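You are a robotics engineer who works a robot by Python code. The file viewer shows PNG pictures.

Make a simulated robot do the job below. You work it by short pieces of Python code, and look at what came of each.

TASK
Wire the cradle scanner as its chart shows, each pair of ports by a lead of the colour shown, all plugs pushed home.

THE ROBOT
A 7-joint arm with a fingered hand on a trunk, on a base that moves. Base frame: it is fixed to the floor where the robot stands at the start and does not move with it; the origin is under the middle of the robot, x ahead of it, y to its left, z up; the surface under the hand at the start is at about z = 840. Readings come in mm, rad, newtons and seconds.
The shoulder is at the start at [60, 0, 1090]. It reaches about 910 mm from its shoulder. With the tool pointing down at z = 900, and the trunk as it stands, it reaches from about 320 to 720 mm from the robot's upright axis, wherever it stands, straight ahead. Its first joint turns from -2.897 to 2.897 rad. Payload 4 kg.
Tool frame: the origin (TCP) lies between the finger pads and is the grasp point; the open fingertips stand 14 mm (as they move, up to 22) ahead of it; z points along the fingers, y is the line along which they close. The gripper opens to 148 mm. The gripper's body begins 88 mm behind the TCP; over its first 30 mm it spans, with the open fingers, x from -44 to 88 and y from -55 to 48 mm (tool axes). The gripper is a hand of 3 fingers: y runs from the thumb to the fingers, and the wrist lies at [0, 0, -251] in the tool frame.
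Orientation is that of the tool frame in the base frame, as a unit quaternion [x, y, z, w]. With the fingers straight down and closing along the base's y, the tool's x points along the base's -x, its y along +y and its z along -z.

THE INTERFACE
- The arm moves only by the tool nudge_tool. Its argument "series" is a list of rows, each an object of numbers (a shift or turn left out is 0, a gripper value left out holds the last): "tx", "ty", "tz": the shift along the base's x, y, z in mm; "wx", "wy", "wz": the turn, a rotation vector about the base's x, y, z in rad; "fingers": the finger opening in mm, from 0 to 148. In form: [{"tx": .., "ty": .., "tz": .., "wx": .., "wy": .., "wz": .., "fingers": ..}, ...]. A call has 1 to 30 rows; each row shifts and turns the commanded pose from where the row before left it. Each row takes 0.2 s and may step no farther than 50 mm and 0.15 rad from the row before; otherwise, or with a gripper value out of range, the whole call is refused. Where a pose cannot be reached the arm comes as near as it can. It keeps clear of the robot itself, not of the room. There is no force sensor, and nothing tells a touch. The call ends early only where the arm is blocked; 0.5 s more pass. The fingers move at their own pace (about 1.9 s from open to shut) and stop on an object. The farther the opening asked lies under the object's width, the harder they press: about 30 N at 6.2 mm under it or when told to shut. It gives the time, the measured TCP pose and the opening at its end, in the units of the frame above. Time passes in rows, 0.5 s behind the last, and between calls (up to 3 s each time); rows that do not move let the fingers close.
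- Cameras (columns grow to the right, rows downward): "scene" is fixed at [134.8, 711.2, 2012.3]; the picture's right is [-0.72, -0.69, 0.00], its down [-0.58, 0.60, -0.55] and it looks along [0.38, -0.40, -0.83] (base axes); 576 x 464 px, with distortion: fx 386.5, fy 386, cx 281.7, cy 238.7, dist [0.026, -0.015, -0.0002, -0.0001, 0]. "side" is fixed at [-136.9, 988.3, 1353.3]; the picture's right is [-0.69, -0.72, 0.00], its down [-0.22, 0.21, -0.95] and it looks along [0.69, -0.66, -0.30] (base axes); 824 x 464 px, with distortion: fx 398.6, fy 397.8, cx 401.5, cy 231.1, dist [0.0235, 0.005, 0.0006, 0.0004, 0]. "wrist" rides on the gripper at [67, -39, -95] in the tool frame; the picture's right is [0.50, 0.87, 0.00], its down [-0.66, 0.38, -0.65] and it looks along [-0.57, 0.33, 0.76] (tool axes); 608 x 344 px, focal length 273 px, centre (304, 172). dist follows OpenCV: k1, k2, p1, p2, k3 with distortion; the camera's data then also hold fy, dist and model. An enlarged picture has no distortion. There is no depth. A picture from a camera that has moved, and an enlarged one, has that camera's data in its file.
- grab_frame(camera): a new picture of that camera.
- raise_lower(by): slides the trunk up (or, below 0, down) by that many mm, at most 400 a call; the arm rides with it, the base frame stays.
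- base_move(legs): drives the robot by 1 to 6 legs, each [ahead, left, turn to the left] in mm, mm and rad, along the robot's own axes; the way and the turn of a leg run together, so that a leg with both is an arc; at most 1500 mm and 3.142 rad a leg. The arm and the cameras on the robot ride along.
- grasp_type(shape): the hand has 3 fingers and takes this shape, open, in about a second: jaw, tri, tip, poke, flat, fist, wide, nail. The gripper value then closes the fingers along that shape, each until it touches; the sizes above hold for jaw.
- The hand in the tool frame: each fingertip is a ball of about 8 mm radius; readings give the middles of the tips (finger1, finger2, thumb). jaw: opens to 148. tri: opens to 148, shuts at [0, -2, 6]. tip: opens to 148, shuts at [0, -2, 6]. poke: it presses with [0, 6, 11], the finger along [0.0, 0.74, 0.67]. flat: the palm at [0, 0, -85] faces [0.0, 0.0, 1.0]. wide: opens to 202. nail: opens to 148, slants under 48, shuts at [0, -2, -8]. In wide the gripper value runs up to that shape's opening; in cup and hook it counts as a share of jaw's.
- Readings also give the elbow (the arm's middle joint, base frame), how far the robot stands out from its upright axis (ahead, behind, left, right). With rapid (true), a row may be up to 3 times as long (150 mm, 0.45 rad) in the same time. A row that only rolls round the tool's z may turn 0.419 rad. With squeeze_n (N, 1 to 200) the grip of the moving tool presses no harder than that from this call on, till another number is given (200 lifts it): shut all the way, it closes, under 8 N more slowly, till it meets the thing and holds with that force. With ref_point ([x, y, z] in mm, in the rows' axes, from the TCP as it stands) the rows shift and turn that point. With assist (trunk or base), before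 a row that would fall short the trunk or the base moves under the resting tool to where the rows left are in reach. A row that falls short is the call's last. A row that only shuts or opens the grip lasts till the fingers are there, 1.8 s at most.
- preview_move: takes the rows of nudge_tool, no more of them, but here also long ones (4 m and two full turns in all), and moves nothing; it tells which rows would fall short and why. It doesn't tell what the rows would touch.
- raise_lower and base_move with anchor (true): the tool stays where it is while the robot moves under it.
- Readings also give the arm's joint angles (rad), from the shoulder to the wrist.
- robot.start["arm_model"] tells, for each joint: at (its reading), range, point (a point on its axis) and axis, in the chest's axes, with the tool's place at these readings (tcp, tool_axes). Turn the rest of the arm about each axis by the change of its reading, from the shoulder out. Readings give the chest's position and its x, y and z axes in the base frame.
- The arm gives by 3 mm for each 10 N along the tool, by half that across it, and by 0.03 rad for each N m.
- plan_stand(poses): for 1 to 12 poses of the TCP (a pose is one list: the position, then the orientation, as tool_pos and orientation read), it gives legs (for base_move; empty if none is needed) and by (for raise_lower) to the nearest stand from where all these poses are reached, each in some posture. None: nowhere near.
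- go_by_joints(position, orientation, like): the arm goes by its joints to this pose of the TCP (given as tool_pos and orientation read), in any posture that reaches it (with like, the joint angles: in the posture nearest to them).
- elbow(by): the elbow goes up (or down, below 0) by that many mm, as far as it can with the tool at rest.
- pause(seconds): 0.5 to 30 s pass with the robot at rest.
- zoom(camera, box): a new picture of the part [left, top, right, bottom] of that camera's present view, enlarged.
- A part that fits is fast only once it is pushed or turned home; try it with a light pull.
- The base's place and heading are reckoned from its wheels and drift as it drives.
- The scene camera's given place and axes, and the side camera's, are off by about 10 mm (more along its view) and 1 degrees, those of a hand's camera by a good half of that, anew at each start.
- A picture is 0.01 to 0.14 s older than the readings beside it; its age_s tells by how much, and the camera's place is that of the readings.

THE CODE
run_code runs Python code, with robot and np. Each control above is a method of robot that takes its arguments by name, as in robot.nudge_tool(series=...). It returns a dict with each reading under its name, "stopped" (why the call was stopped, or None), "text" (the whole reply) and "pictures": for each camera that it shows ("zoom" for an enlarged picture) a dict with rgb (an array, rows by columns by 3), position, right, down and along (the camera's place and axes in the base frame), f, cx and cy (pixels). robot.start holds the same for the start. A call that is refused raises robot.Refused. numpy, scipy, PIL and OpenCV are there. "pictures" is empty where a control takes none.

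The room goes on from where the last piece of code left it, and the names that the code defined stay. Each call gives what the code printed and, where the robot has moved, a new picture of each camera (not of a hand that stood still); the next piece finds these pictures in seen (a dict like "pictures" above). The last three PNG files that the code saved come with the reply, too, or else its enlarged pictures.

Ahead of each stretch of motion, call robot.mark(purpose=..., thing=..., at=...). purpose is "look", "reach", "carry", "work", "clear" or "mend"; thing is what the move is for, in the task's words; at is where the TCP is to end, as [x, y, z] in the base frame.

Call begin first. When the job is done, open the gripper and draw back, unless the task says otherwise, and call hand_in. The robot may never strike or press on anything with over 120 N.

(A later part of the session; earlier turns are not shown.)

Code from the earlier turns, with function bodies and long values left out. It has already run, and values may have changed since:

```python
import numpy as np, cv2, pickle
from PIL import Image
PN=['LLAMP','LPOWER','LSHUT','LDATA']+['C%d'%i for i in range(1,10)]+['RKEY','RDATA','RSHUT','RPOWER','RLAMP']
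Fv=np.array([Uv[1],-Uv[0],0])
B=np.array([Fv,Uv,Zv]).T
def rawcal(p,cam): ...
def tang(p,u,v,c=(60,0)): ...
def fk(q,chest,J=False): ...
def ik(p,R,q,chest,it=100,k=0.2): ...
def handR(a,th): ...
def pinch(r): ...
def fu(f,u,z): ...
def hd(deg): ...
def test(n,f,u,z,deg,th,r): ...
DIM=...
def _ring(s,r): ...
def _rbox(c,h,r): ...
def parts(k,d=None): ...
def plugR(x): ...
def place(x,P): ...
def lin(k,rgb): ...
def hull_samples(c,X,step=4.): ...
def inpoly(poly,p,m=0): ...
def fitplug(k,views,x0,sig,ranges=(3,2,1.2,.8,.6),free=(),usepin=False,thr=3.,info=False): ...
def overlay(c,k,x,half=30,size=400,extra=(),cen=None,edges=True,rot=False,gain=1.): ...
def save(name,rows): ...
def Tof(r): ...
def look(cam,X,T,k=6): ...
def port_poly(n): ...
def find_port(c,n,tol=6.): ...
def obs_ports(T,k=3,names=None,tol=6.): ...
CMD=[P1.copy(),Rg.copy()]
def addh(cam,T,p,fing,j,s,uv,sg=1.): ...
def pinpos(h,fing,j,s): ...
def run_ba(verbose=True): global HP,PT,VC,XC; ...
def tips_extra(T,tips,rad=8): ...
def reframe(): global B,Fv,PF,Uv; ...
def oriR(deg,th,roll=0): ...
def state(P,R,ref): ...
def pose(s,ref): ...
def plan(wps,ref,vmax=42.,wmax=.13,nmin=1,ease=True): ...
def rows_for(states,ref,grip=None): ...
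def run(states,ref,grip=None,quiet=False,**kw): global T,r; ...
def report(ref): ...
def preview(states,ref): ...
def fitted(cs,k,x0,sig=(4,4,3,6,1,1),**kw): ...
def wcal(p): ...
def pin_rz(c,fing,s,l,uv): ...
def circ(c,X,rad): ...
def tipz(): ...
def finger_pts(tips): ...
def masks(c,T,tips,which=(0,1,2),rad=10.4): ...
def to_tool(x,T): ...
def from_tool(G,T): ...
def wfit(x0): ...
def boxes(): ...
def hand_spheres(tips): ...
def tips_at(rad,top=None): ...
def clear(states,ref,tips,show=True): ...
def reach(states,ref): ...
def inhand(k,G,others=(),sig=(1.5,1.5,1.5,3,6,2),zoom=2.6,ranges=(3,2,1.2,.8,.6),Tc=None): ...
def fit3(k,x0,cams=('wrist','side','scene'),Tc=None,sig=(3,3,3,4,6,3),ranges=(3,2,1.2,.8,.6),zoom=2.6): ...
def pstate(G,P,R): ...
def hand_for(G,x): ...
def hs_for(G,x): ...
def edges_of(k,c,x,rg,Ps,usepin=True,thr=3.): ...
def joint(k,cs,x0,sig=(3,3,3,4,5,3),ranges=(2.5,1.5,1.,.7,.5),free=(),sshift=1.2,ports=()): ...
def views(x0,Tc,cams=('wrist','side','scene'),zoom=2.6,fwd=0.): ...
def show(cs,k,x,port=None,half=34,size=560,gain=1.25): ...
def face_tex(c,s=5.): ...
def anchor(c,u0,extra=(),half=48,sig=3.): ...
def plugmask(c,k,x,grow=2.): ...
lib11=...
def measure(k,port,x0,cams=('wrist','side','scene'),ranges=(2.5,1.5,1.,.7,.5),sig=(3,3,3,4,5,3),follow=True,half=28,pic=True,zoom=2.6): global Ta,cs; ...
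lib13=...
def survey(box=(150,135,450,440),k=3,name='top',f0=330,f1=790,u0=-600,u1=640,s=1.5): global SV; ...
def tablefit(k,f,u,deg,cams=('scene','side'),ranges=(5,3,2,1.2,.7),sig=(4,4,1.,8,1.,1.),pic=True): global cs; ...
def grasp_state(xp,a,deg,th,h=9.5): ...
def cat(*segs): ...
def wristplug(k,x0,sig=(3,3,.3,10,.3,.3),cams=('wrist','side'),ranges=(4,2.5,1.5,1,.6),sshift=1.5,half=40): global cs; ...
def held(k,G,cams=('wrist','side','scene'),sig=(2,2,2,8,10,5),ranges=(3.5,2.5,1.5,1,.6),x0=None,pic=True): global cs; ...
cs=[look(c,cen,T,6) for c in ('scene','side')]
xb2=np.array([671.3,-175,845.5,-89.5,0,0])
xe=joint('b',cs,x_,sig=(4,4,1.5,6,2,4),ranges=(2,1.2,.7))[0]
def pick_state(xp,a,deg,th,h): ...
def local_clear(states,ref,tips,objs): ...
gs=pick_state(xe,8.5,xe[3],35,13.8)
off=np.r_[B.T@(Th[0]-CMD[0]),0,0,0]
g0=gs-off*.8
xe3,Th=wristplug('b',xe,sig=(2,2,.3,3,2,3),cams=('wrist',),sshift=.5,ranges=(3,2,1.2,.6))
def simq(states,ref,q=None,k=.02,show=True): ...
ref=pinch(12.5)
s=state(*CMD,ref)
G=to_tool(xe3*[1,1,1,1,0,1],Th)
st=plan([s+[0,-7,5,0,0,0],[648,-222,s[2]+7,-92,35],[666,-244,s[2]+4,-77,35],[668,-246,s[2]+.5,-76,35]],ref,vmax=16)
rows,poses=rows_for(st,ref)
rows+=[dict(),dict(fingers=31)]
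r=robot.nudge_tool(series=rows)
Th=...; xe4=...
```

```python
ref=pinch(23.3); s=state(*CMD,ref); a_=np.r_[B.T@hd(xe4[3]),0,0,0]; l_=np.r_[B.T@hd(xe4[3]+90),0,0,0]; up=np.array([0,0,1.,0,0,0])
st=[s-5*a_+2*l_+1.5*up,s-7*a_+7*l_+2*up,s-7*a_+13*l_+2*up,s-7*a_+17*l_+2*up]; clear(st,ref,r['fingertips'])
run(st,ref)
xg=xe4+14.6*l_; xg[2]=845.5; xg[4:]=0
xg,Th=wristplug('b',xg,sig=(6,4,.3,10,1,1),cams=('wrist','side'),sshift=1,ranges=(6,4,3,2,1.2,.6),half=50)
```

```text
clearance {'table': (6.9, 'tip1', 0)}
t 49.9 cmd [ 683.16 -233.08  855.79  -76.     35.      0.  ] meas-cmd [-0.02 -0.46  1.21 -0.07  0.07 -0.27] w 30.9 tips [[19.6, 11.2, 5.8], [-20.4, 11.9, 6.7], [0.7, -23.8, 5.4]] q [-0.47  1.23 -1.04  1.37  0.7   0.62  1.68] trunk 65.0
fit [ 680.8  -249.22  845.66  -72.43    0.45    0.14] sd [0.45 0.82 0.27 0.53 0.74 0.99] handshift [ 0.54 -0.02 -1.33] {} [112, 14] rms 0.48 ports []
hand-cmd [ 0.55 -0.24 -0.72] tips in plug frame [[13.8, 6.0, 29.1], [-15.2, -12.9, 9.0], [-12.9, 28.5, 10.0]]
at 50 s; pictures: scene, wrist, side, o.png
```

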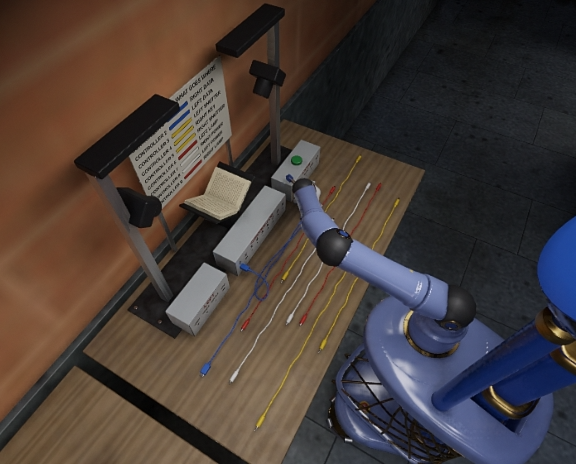

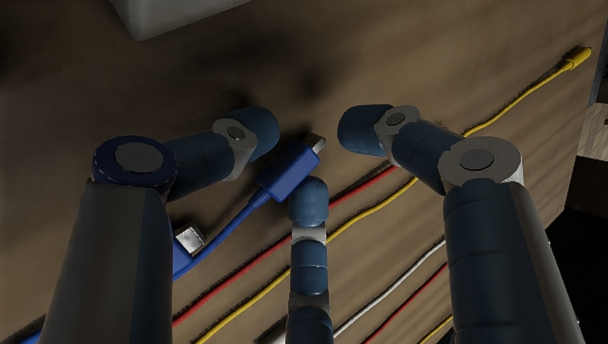

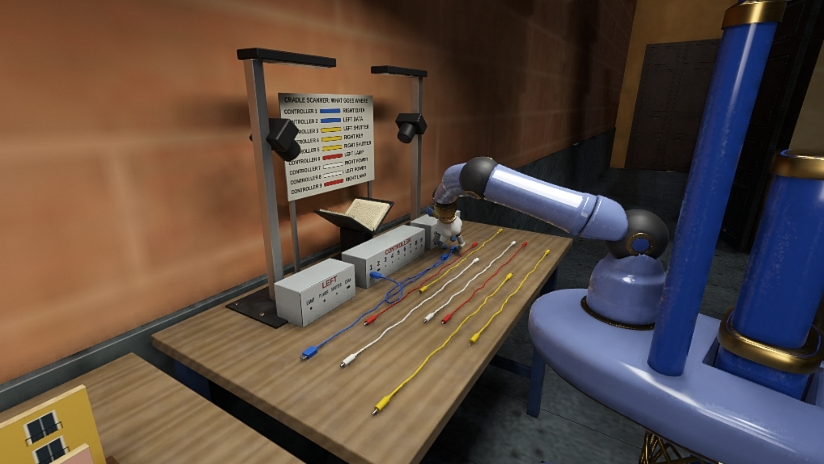

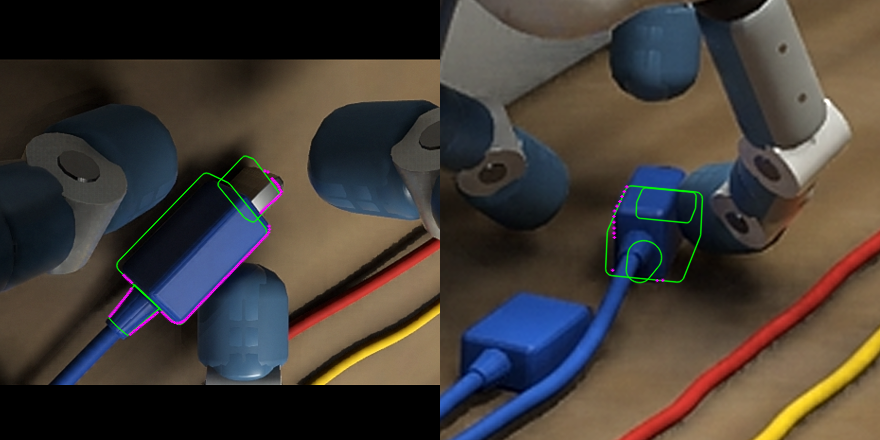

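```python
xe5,Th=wristplug('b',[681,-249,848.3,-72,0,90],sig=(4,4,.3,8,1,6),cams=('wrist','side'),sshift=1,ranges=(4,3,2,1.2,.6),half=50)
```

```text
fit [ 681.2  -248.34  848.28  -73.78   -0.21   90.58] sd [0.37 0.67 0.25 0.37 0.51 0.82] handshift [ 0.28  0.54 -0.94] {} [139, 41] rms 0.28 ports []
hand-cmd [ 0.29  0.32 -0.33] tips in plug frame [[13.5, 27.0, -5.8], [-14.8, 6.7, 14.0], [-13.6, 7.4, -27.5]]
at 50 s; pictures: o.png
```

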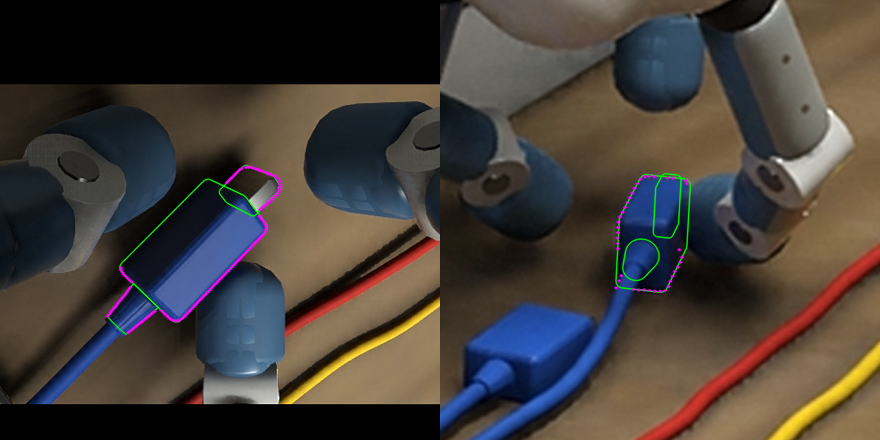

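```python
s=state(*CMD,ref); l_=np.r_[B.T@hd(xe5[3]+90),0,0,0]
st=[s+3*l_+3*up,s+7*l_+6*up,s+12*l_+8.2*up,s+16*l_+9*up]; clear(st,ref,r['fingertips'])
run(st,ref)
xg=xe5+14.6*l_; xg[2]=845.5; xg[4:]=0
xg,Th=wristplug('b',xg,sig=(6,4,.3,10,1,1),cams=('wrist','side'),sshift=1,ranges=(6,4,3,2,1.2,.6),half=50)
```

```text
clearance {'table': (10.4, 'tip1', 0), 'box2': (12.8, 'fing2', 3), 'box1': (16.8, 'fing2', 3)}
t 51.3 cmd [ 698.53 -228.61  864.79  -76.     35.      0.  ] meas-cmd [ 0.3   0.21  0.31 -0.02  0.07 -0.12] w 30.9 tips [[19.6, 11.2, 5.8], [-20.4, 11.9, 6.7], [0.7, -23.8, 5.4]] q [-0.47  1.24 -1.06  1.3   0.69  0.68  1.73] trunk 65.0
fit [ 692.72 -242.49  845.59  -63.96   -0.13    0.03] sd [0.48 0.89 0.29 0.64 0.82 0.98] handshift [-0.19 -0.29 -0.8 ] {} [61, 17] rms 0.47 ports []
hand-cmd [-0.03 -0.18 -0.65] tips in plug frame [[17.5, 5.5, 38.4], [-13.8, -8.9, 18.0], [-5.5, 31.7, 19.2]]
at 51 s; pictures: scene, wrist, side, o.png
```

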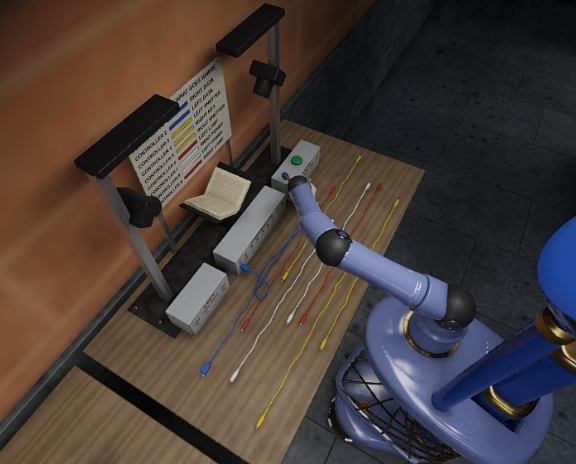

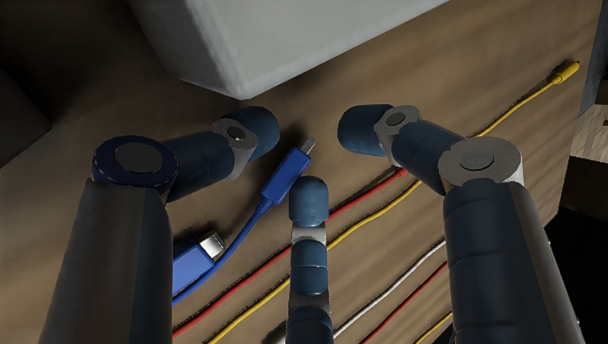

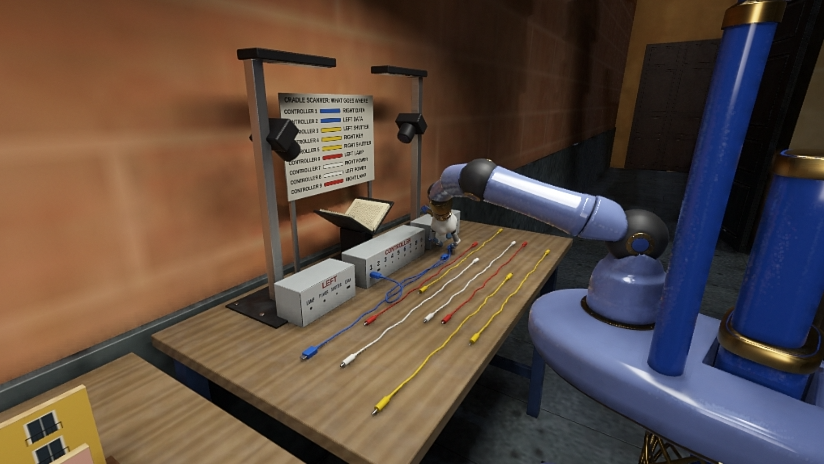

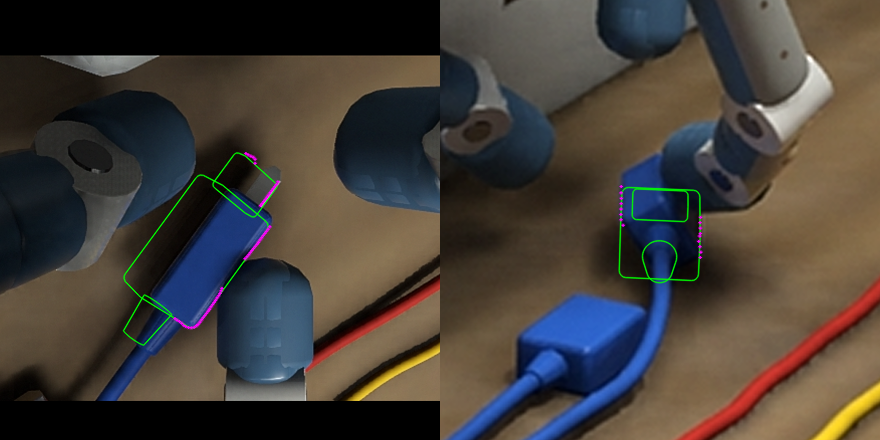

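```python
xe6,Th=wristplug('b',[692,-243,850,-63,0,58],sig=(4,4,2,8,3,20),cams=('wrist','side'),sshift=1,ranges=(4,3,2,1.2,.6),half=50)
```

```text
fit [ 692.81 -242.99  849.98  -64.21   -0.49   57.9 ] sd [0.46 0.83 0.45 0.55 0.82 0.45] handshift [ 1.17  0.65 -0.18] {} [157, 40] rms 0.32 ports []
hand-cmd [ 1.33  0.77 -0.03] tips in plug frame [[16.5, 33.3, 12.2], [-14.6, 8.1, 13.6], [-6.5, 30.8, -20.2]]
at 51 s; pictures: o.png
```

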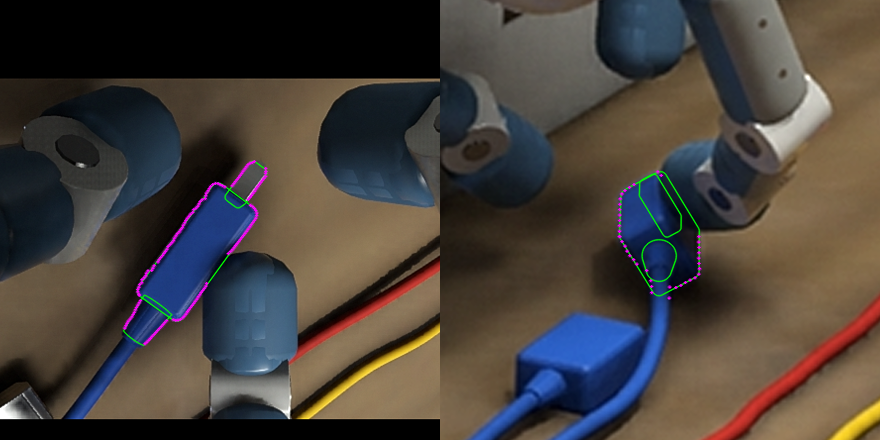

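```python
ref=np.array(r['fingertips'][1]); s=state(*CMD,ref); l_=np.r_[B.T@hd(xe6[3]+90),0,0,0]; hh=np.array([0,0,0,1.,0,0])
st=[s+3*l_+3*hh,s+7*l_-.7*up+8*hh,s+11*l_-2*up+13*hh,s+13.5*l_-3*up+16*hh]; clear(st,ref,r['fingertips']); simq(st,ref,k=0)
run(st,ref)
xg=xe6+9*l_; xg[2]=845.5; xg[3:]=[-62,0,0]
xg,Th=wristplug('b',xg,sig=(6,4,1,10,2,10),cams=('wrist','side'),sshift=1,ranges=(6,4,3,2,1.2,.6),half=50)
```

```text
clearance {'box1': (10.0, 'fing2', 2), 'box2': (13.3, 'fing2', 0), 'table': (13.4, 'tip1', 3)}
[[-73.    35.    -0.46   1.22  -1.03   1.33   0.69   0.63   1.66   0.  ]
 [-68.    35.    -0.45   1.17  -0.98   1.37   0.7    0.56   1.54   0.  ]
 [-63.    35.    -0.43   1.13  -0.91   1.41   0.71   0.49   1.43   0.  ]
 [-60.    35.    -0.41   1.1   -0.87   1.43   0.71   0.45   1.35   0.  ]]
t 52.7 cmd [ 690.87 -228.03  861.17  -60.     35.      0.  ] meas-cmd [ 0.36  0.49  0.25  0.01 -0.21 -0.05] w 31.0 tips [[19.6, 11.2, 5.8], [-20.4, 11.9, 6.7], [0.7, -23.8, 5.4]] q [-0.41  1.1  -0.87  1.42  0.7   0.45  1.36] trunk 65.0
fit [ 701.94 -236.96  845.21  -54.27    0.54   -0.43] sd [0.47 0.8  0.47 0.54 0.81 1.72] handshift [ 0.77  0.67 -0.78] {} [142, 35] rms 0.33 ports []
hand-cmd [ 0.97  0.9  -0.67] tips in plug frame [[16.0, 15.0, 35.6], [-13.8, -2.6, 15.4], [-10.0, 38.7, 17.0]]
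at 53 s; pictures: scene, wrist, side, o.png
```

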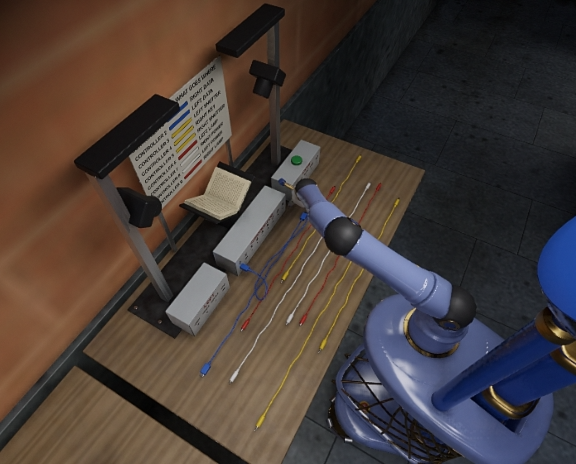

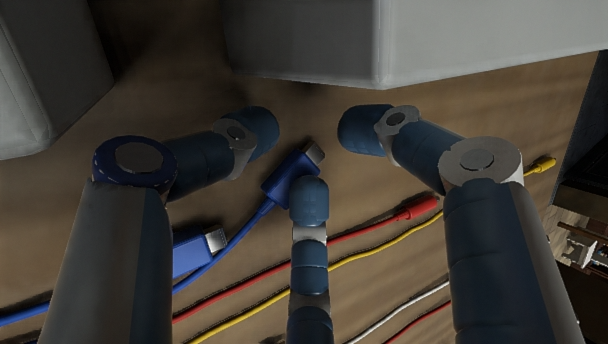

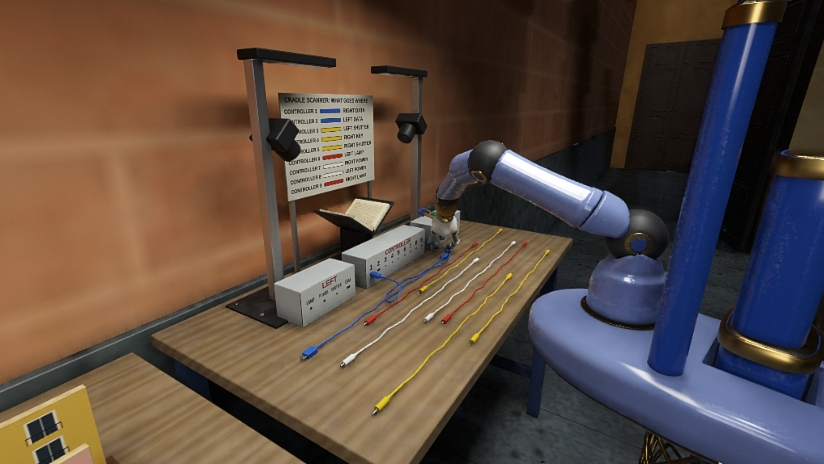

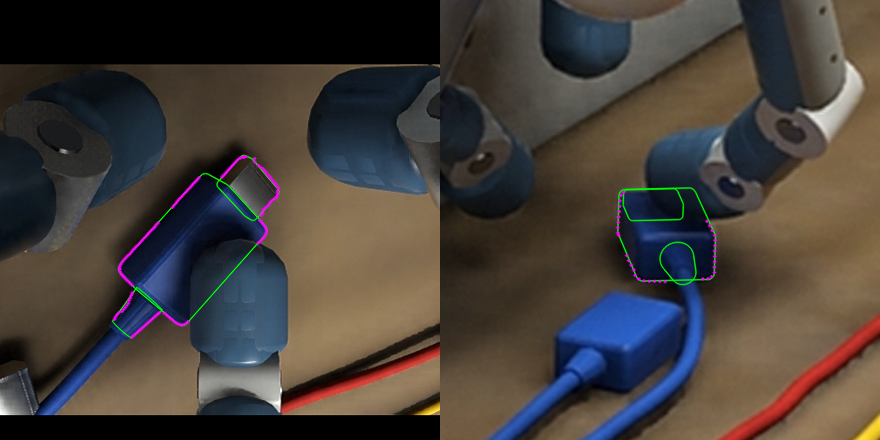

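```python
ref=pinch(22); s=state(*CMD,ref); off=np.r_[B.T@(Th[0]-CMD[0]),0,0,0]
gs=grasp_state(xg,23.5,xg[3],60,7.6)-off*.8
st=plan([(s+gs)/2*[1,1,0,1,1,1]+[0,0,865,0,0,0],gs+[0,0,9,0,0,0],gs],ref,vmax=12); clear(st,ref,tips_at(22)); local_clear(st,ref,tips_at(22),[('B2R','b',xb2),('B1R','b',xg)]); simq(st[::3],ref,k=0)
run(st,ref,grip=28)
xg2,Th=wristplug('b',xg,sig=(.5,.5,.2,2,.5,.5),cams=('wrist',),sshift=2,ranges=(3,2,1.2,.6),half=40)
```

```text
clearance {'box1': (13.2, 'fing2', 0), 'box2': (17.6, 'tip2', 0), 'table': (-0.2, 'dist1', 6)}
near {'B2R': (7.6, 'fing2', 6), 'B1R': (1.2, 'tip2', 6)}
[[-59.55  36.95  -0.43   1.09  -0.87   1.47   0.7    0.39   1.35   0.  ]
 [-55.27  55.61  -0.5    1.05  -0.75   1.77   0.74  -0.21   1.28   0.  ]
 [-54.27  60.    -0.49   1.08  -0.69   1.81   0.73  -0.37   1.31   0.  ]]
t 54.4 cmd [ 687.43 -218.61  847.93  -54.27   60.      0.  ] meas-cmd [-0.59  0.39  0.54 -0.08  0.04  0.19] w 27.8 tips [[19.0, 10.9, 5.6], [-19.3, 10.9, 6.1], [-0.9, -21.4, 5.0]] q [-0.5   1.09 -0.71  1.81  0.71 -0.36  1.34] trunk 65.0
fit [ 701.9  -237.02  845.2   -54.72   -0.08   -0.45] sd [0.49 0.49 0.2  0.39 0.41 0.46] handshift [0.49 0.85 0.48] {} [113] rms 0.29 ports []
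hand-cmd [0.18 1.03 0.75] tips in plug frame [[-8.1, -0.6, 32.2], [-24.0, -19.5, 3.0], [-25.3, 17.6, 3.7]]
at 54 s; pictures: scene, wrist, side, o.png
```

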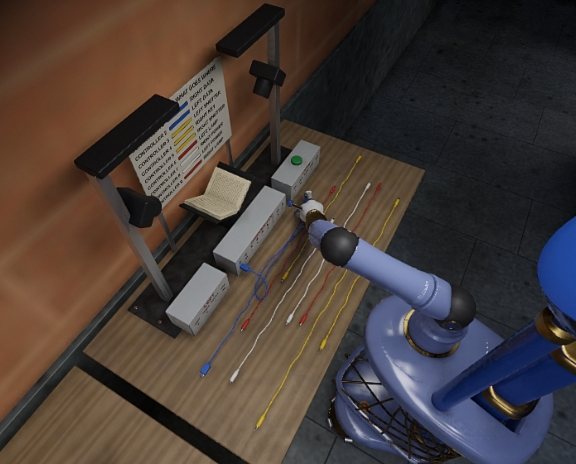

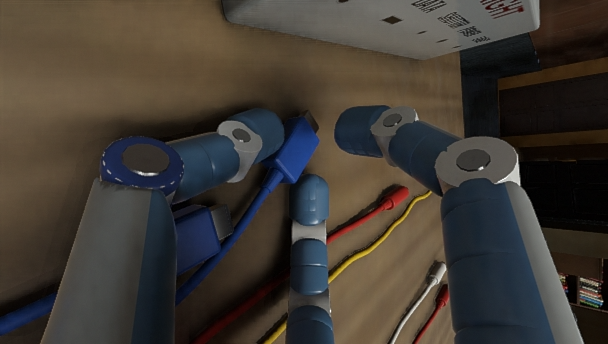

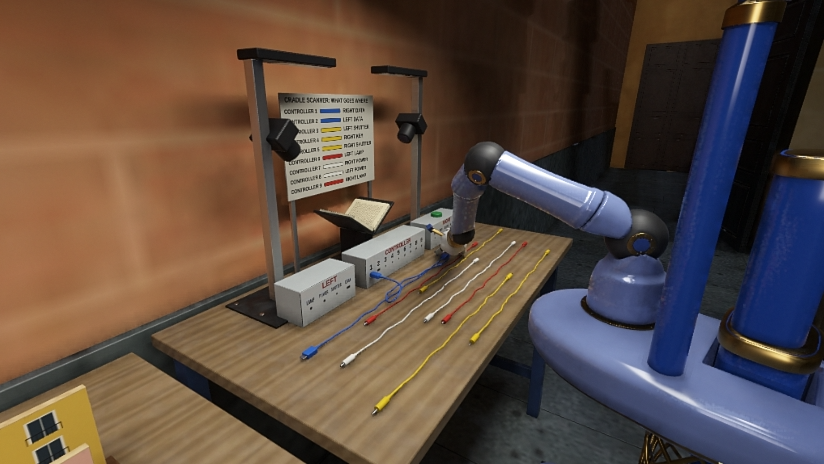

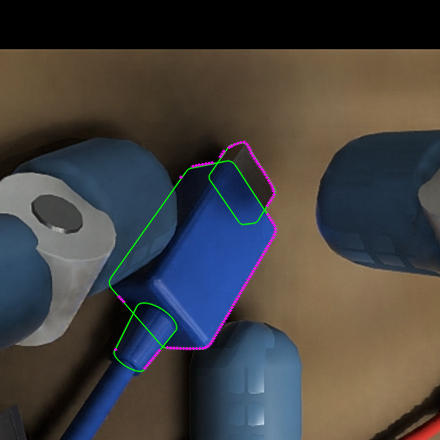

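```python
r=robot.nudge_tool(series=[dict(fingers=0),dict(),dict()],squeeze_n=10); T=Tof(r); report(ref)
G=to_tool(xg2,Th); s=state(*CMD,ref)
robot.mark(purpose='carry',thing='blue lead, second plug to RIGHT DATA',at=list(fu(724,-278.4,893)))
st=plan([s+[0,0,8,0,0,0],s+[0,-10,30,14,0,0]],ref,vmax=14,nmin=4); clear(st,ref,r['fingertips'])
run(st,ref)
xh,G2=held('b',G)
```

```text
t 55.5 cmd [ 687.43 -218.61  847.93  -54.27   60.      0.  ] meas-cmd [-0.35 -1.1  -0.36 -0.11 -0.05  0.13] w 17.4 tips [[9.9, 6.8, 6.1], [-17.0, 10.1, 6.2], [0.4, -18.9, 6.3]] q [-0.5   1.09 -0.71  1.81  0.71 -0.36  1.34] trunk 65.0
clearance {'table': (3.5, 'dist1', 0)}
t 57.2 cmd [ 687.43 -228.61  877.93  -40.27   60.      0.  ] meas-cmd [-0.91 -0.44  0.64  0.02 -0.28 -0.17] w 14.0 tips [[1.3, 1.2, 3.1], [-14.7, 10.2, 5.5], [-0.1, -16.1, 4.7]] q [-0.23  0.88 -0.5   1.91  0.19 -0.54  1.39] trunk 65.0
fit [ 703.48 -245.21  873.17  -46.51   -8.36    0.02] sd [0.53 0.75 0.58 0.86 0.77 2.32] handshift [ 1.02  1.17 -0.85] {} [52, 8, 11] rms 0.48 ports []
change [-2.   -0.98 -1.47 -5.89 -7.97  0.83] tips in plug frame [[-21.7, 0.9, 13.7], [-21.2, -15.1, 4.4], [-25.4, 14.7, 3.7]]
at 57 s; pictures: scene, wrist, side, o.png
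```

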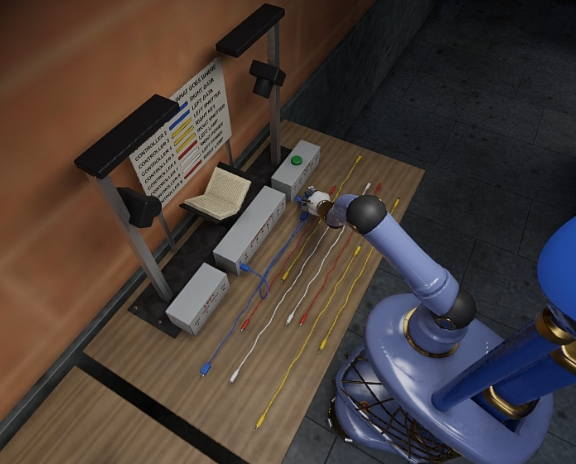

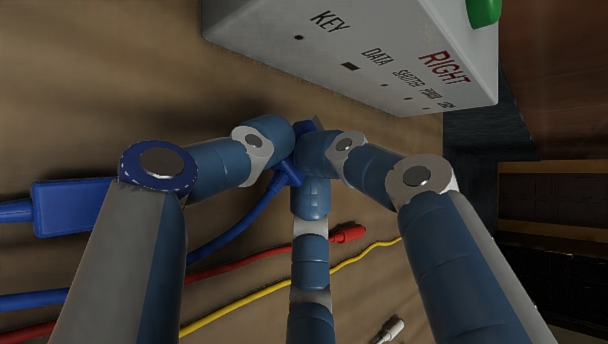

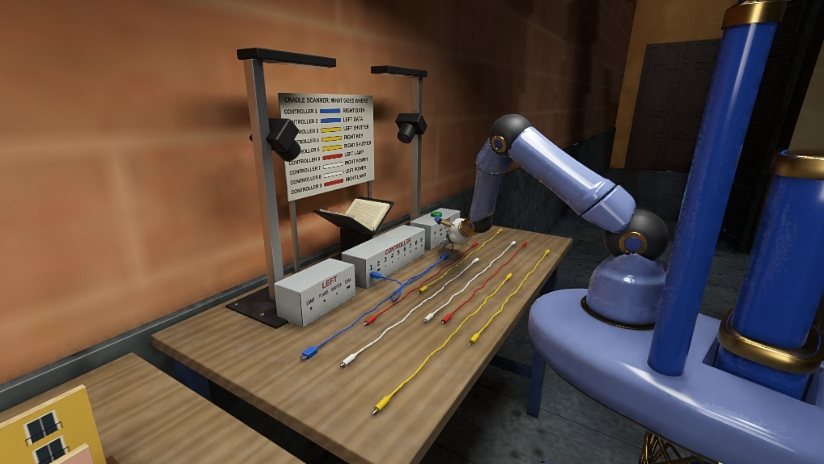

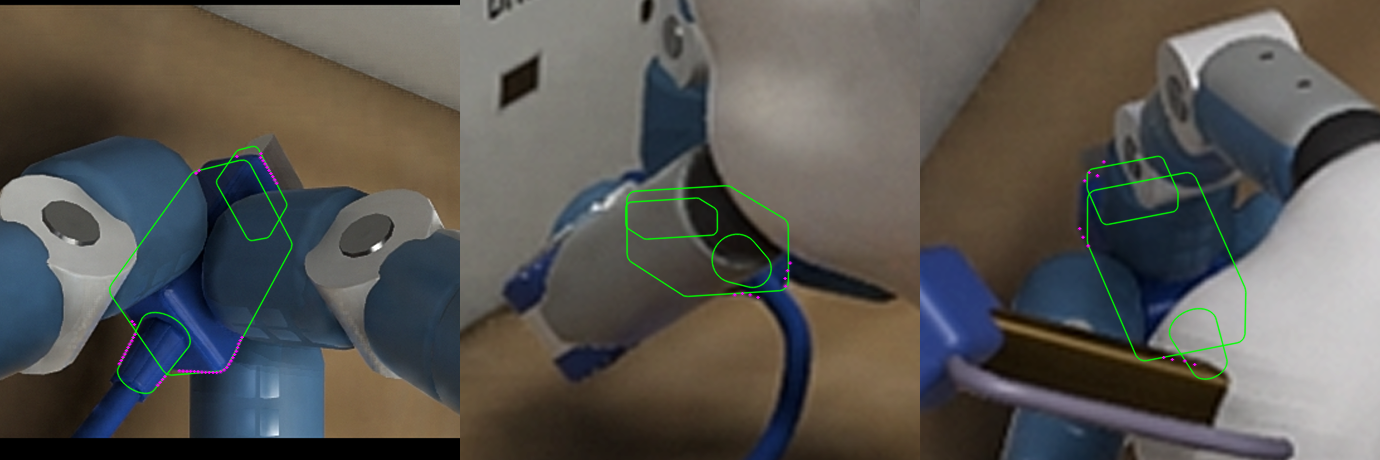

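```python
lib11=lib11.replace("        g=g*sg; gw=","""        if k!='w':
            pc=isplug(k,pr); sh=max(int(sc*.5*2),3)
            ins=np.roll(pc,sh,1); outs=np.roll(pc,-sh,1)
            g=g*np.where((ins|outs) if pi==1 else (~ins|outs),.05,1)
        g=g*sg; gw=""").replace("def edges_of","""def isplug(k,p):
    r_,g_,b_=[p[...,i]+4. for i in range(3)]
    return {'b':(b_>1.75*g_)&(b_>2.2*r_),'y':(g_>2.1*b_)&(r_<1.7*g_),'r':(r_>2.*g_)&(r_>2.*b_)}[k]
def edges_of""").replace("            while 0<m<len(a)-1 and (a[m+1]>a[m] or a[m-1]>a[m]): m+=1 if a[m+1]>a[m] else -1\n            if a[m]<(thr if pi!=1 else thr*.6)","            while 0<m<len(a)-1 and (a[m+1]>a[m] or a[m-1]>a[m]): m+=1 if a[m+1]>a[m] else -1\n            if a[m]<(thr*.7 if pi!=1 else thr*.6)")
open('lib11.py','w').write(lib11); exec(lib11)
xh,G2=held('b',G,cams=('wrist',),x0=from_tool(G,CMD)+[-1,-1,0,-6,-2,0])
c=cs[0]; m=isplug('b',c['rgb'].astype(float)); im=c['rgb'].copy(); im[m]=im[m]//2+[120,0,0]
Image.fromarray(np.hstack([im.astype(np.uint8),cv2.resize(overlay(c,'b',xh,half=28,size=500,gain=1.6),(344,344))])).save('o.png')
```

```text
fit [ 703.93 -247.03  876.33  -42.06    0.22    0.15] sd [0.15 0.69 0.6  0.8  0.88 1.57] handshift [ 0.  0. -0.] {} [68] rms 0.33 ports []
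change [-1.05 -2.    1.89  4.58  2.34  0.79] tips in plug frame [[-20.8, 1.9, 14.5], [-23.0, -14.0, 5.3], [-24.9, 16.1, 5.1]]
at 57 s; pictures: o.png
```

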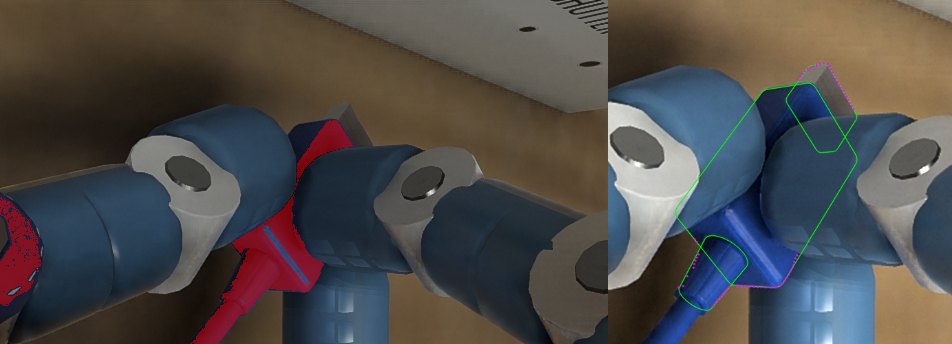

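```python
G=G2; ref=G[0]
end=hs_for(G,np.r_[PF['RDATA']-[19,0,0],0,0,0]); print(state(*CMD,ref),end)
st=plan([[714,-270,883,-12,60,0],end],ref,vmax=25); clear(st,ref,r['fingertips']); simq(st[::3],ref,k=0)
run(st,ref)
xj=measure('b','RDATA',from_tool(G,CMD),sig=(3,3,3,6,6,4),ranges=(3,2,1.5,1,.7,.5),half=32)
```

```text
[ 704.43 -246.83  876.12  -40.27   60.      0.  ] [ 729.98 -278.36  879.08    1.82   59.49   -0.32]
clearance {}
[[-38.44  60.    -0.19   0.87  -0.47   1.92   0.12  -0.57   1.4    0.  ]
 [-20.98  60.     0.14   0.84  -0.31   1.88  -0.49  -0.69   1.52   0.  ]
 [ -2.52  59.73   0.38   0.92  -0.21   1.64  -1.1   -0.79   1.76   0.  ]]
t 59.5 cmd [ 729.98 -278.36  879.08    1.82   59.49   -0.32] meas-cmd [-0.23 -0.68 -0.24  0.21 -0.04 -0.01] w 14.1 tips [[-0.2, 0.2, 1.6], [-14.5, 9.3, 4.5], [-0.1, -16.1, 4.7]] q [ 0.38  0.96 -0.24  1.55 -1.21 -0.84  1.84] trunk 65.0
anchor [-0.22  1.42  0.14] sd [0.22 0.15 0.15] corr 0.96 3715
fit [ 728.43 -277.05  878.9    -2.5    -2.91    0.63] sd [0.26 0.22 0.27 0.52 0.6  1.12] handshift [-0.23 -0.49  0.13] {} [71, 28, 38] rms 0.29 ports ['RDATA']
front-port [-20.56   1.31  -0.18] tip-port [-11.98   0.94  -0.62] hand-cmd [-0.45  0.93  0.27]
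at 59 s; pictures: scene, wrist, side, o.png
```

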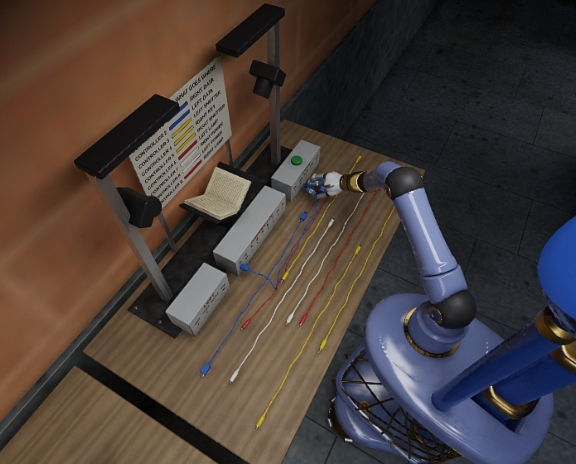

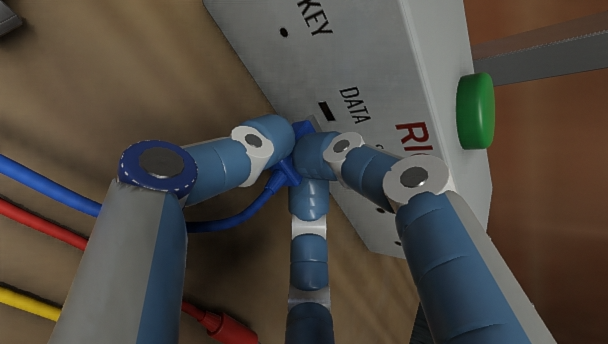

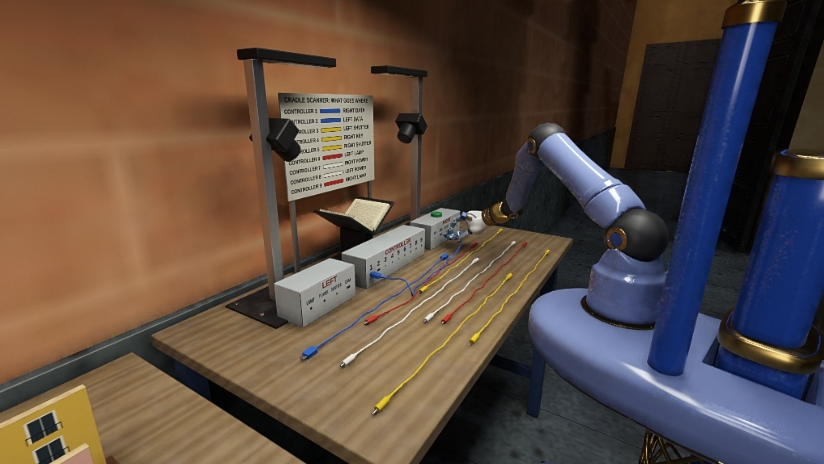

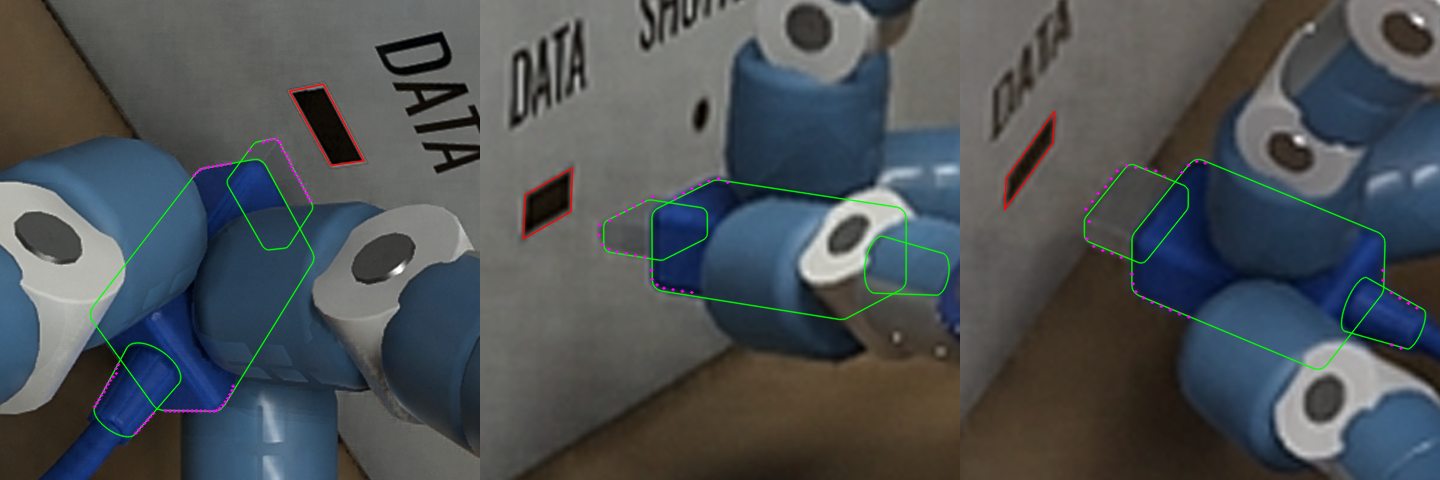

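```python
lib14=r'''
def align(k,port,xj,gap=2.5,tol=(.9,4.)):
    """square the held plug up to the hole; gives the error that is left"""
    global G,ref
    G=to_tool(xj,CMD); ref=G[0]
    tg=np.r_[PF[port]-[DIM[k]['Lp']+gap,0,0],0,0,0]
    hs=hs_for(G,tg)
    if k!='b': hs[5]=0 if abs(state(*CMD,ref)[5])<1 else state(*CMD,ref)[5]
    robot.mark(purpose='work',thing='%s plug into %s'%(COL[k],NICE[port]),at=list(pose(hs,ref)[0]+Fv*(DIM[k]['Lp']+gap)))
    st=plan([hs],ref,vmax=7,wmax=.05,nmin=3); run(st,ref,quiet=True)
    x_=measure(k,port,from_tool(G,CMD),sig=(1.5,1.5,1.5,2,2,2 if k=='b' else .01),ranges=(1.5,1.,.7,.5))
    tip=B.T@place(x_,np.array([[DIM[k]['Lp'],0,0]]))[0]-PF[port]
    G=to_tool(x_,CMD); ref=G[0]
    return x_,tip
def push(port,to,lat=(0,0),step=2.6,squeeze=None,quiet=False):
    """advance till the plug's front is commanded to 'to' mm past the face"""
    s=state(*CMD,ref); d=PF[port][0]+to-s[0]; n=max(int(np.ceil(abs(d)/step)),1); L=np.array([0,lat[0],lat[1],0,0,0]); st=[]
    if np.abs(lat).max()>.15: st.append(s+L+[min(1.,d),0,0,0,0,0]); 
    d0=min(1.,d) if st else 0
    st+=[s+L+[d0+(d-d0)*(i+1)/n,0,0,0,0,0] for i in range(n)]
    run(st,ref,quiet=quiet,**({'squeeze_n':squeeze} if squeeze else {}))
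COL={'b':'blue','y':'yellow','r':'red','w':'white'}
NICE={n:('CONTROLLER '+n[1] if n[0]=='C' else {'L':'LEFT ','R':'RIGHT '}[n[0]]+n[1:].replace('SHUT','SHUTTER')) for n in PN}
'''
open('lib14.py','w').write(lib14); exec(lib14)
xj,tip=align('b','RDATA',xj)
if np.abs(tip[1:]).max()<1.2 and np.abs(xj[3:]).max()<3.5:
    push('RDATA',-2.5,lat=-tip[1:]*.8)
    xj=measure('b','RDATA',np.r_[PF['RDATA']-[5.5,0,0],0,0,0],follow=False)
```

```text
anchor [ 0.83  2.18 -0.84] sd [0.41 0.25 0.26] corr 0.92 1807
fit [ 738.98 -277.59  877.79   -0.84   -0.38    0.09] sd [0.3  0.33 0.29 0.55 0.64 1.02] handshift [-0.26 -0.32  0.25] {} [72, 28, 37] rms 0.33 ports []
front-port [-10.     0.77  -1.29] tip-port [-1.4   0.65 -1.35] hand-cmd [ 0.57  1.86 -0.58]
at 61 s; pictures: scene, wrist, side, o.png
```

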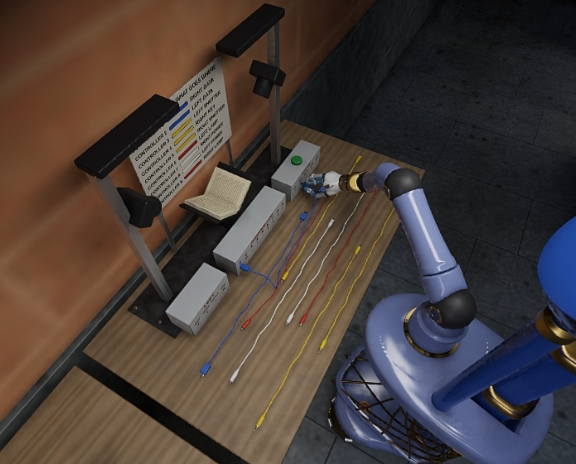

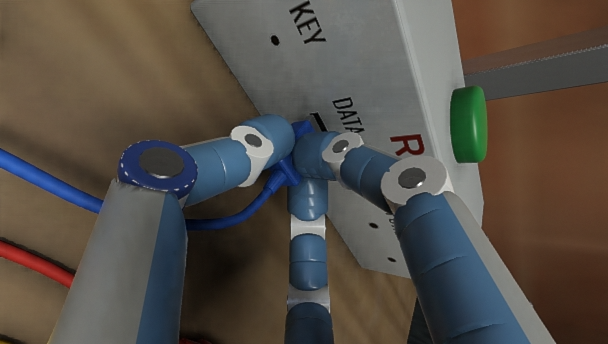

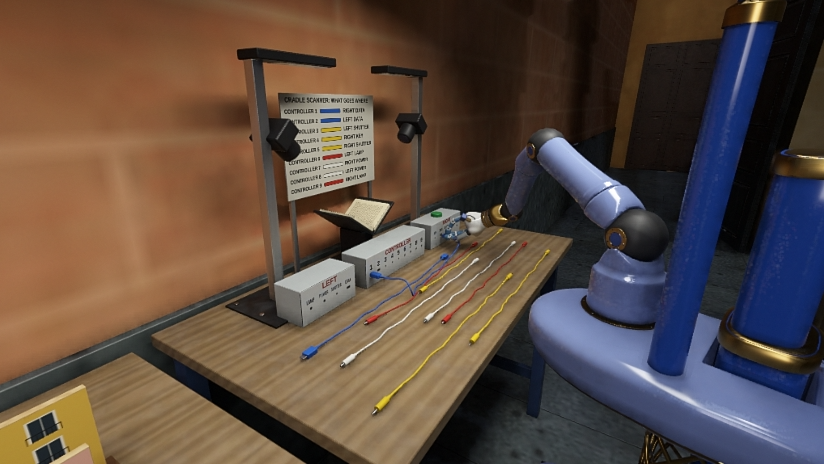

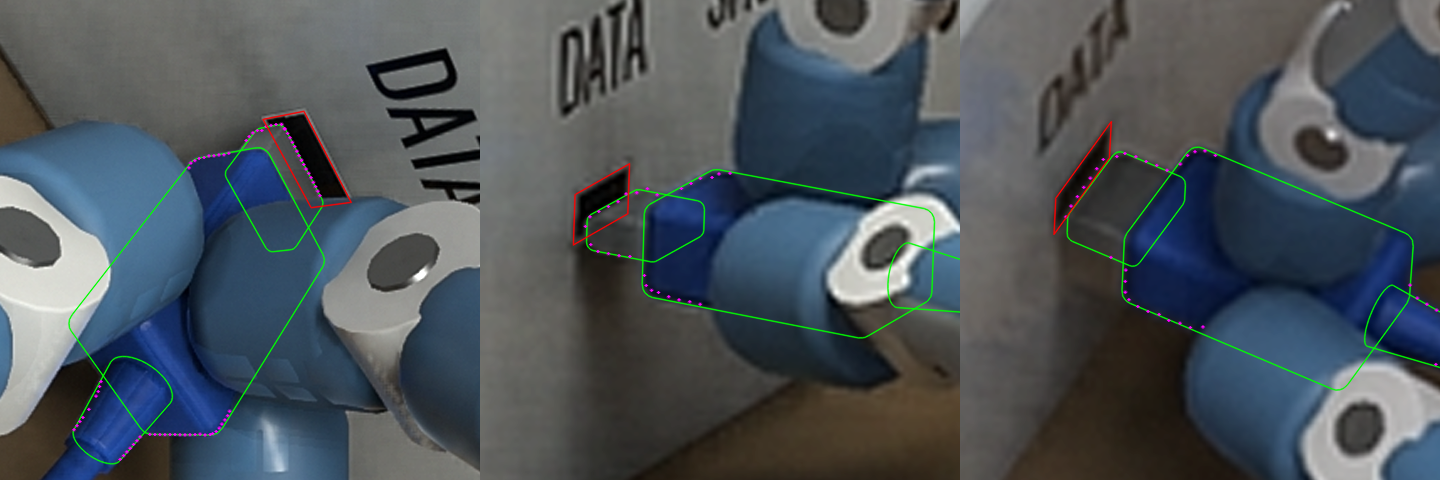

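```python
s=state(*CMD,ref); run([s+[0,-.6,1.3,0,0,0]],ref,quiet=True)
xj=measure('b','RDATA',from_tool(G,CMD),sig=(1.5,1.5,1.5,2,2,2),ranges=(1.5,1.,.7,.5))
tip=B.T@place(xj,np.array([[8.6,0,0]]))[0]-PF['RDATA']; G=to_tool(xj,CMD); ref=G[0]
if np.abs(tip[1:]).max()<.8 and np.abs(xj[3:]).max()<3.5:
    push('RDATA',-2.5,lat=-tip[1:]*.6)
    xj=measure('b','RDATA',np.r_[PF['RDATA']-[5.5,0,0],0,0,0],follow=False)
```

```text
anchor [ 1.52  1.67 -0.49] sd [0.41 0.25 0.28] corr 0.91 1821
fit [ 739.29 -278.43  879.94   -1.26   -0.86   -0.01] sd [0.3  0.33 0.27 0.53 0.62 1.04] handshift [-0.28 -0.36  0.18] {} [69, 28, 30] rms 0.31 ports []
front-port [-9.69 -0.06  0.86] tip-port [-1.09 -0.25  0.73] hand-cmd [ 1.25  1.31 -0.31]
t 62.7 cmd [ 746.48 -278.27  879.5     4.3    62.35   -1.17] meas-cmd [-0.76 -0.35 -0.5  -0.17 -0.25  0.04] w 13.7 tips [[1.5, -0.1, 2.7], [-15.0, 8.2, 5.1], [-0.1, -16.1, 4.7]] q [ 0.4   1.01 -0.23  1.48 -1.22 -0.88  1.83] trunk 65.0
anchor [-1.31  1.27  0.42] sd [0.42 0.24 0.3 ] corr 0.73 1467
fit [ 742.52 -278.99  879.01   -0.93   -2.73    1.36] sd [0.41 0.54 0.44 1.19 1.78 1.91] handshift [-1.34  0.5   0.67] {} [45, 13, 18] rms 0.30 ports []
front-port [-6.47 -0.63 -0.07] tip-port [ 2.12 -0.77 -0.48] hand-cmd [-2.04  0.5   0.67]
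at 63 s; pictures: scene, wrist, side, o.png
```

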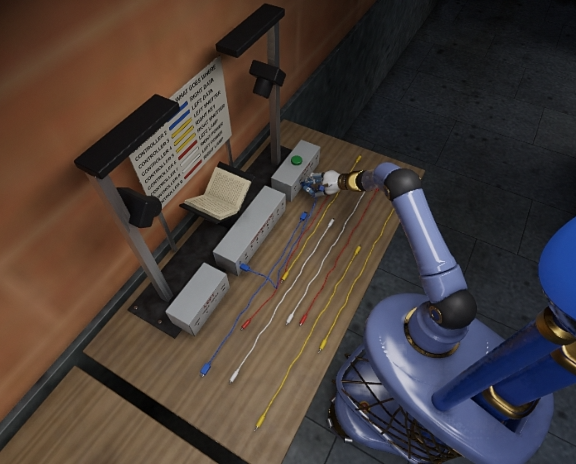

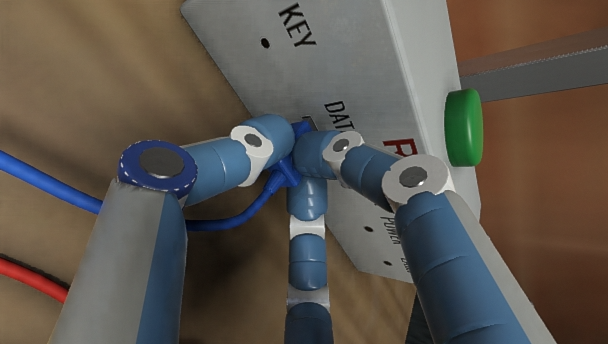

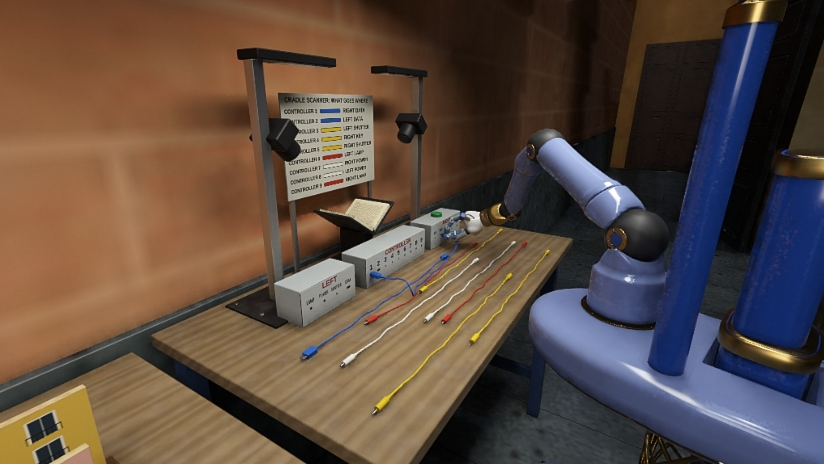

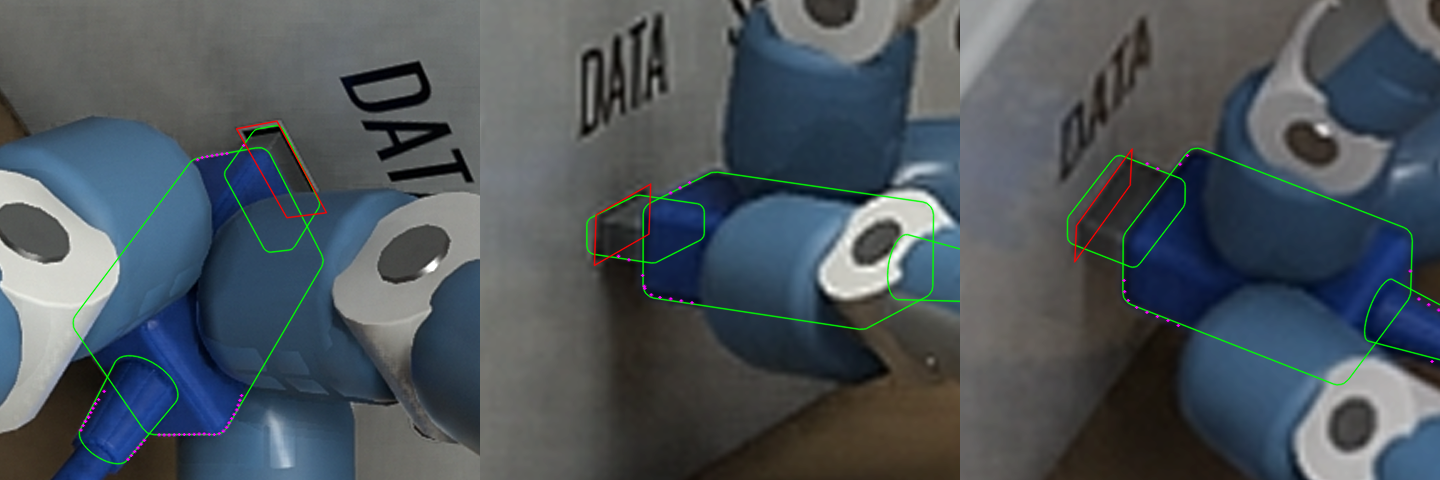

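```python
lib13=lib13.replace("an[2]>.85 and","an[2]>.7 and"); open('lib13.py','w').write(lib13); exec(lib13)
push('RDATA',3,squeeze=15,step=2)
xj=measure('b','RDATA',np.r_[PF['RDATA']-[3,0,0],0,0,0],follow=False)
if xj[0]-PF['RDATA'][0]>-4.2:
    push('RDATA',8.5,step=2)
    xj=measure('b','RDATA',np.r_[PF['RDATA']-[.3,0,0],0,0,0],follow=False)
```

```text
t 63.8 cmd [ 751.98 -278.27  879.5     4.3    62.35   -1.17] meas-cmd [-4.4   0.13  0.45 -0.37 -0.36  0.01] w 15.3 tips [[-0.1, -1.5, 2.3], [-15.0, 8.2, 5.1], [-0.1, -16.1, 4.7]] q [ 0.39  1.02 -0.23  1.47 -1.22 -0.87  1.84] trunk 65.0
anchor [-0.25  1.36  0.94] sd [0.14 0.1  0.12] corr 0.91 1239
fit [ 744.57 -278.71  879.3    -0.76   -3.      0.47] sd [0.38 0.4  0.39 0.97 1.54 1.8 ] handshift [-0.17 -0.39  0.33] {} [43, 11, 21] rms 0.28 ports []
front-port [-4.41 -0.35  0.22] tip-port [ 4.17 -0.46 -0.23] hand-cmd [-4.73  0.97  1.26]
at 64 s; pictures: scene, wrist, side, o.png
```

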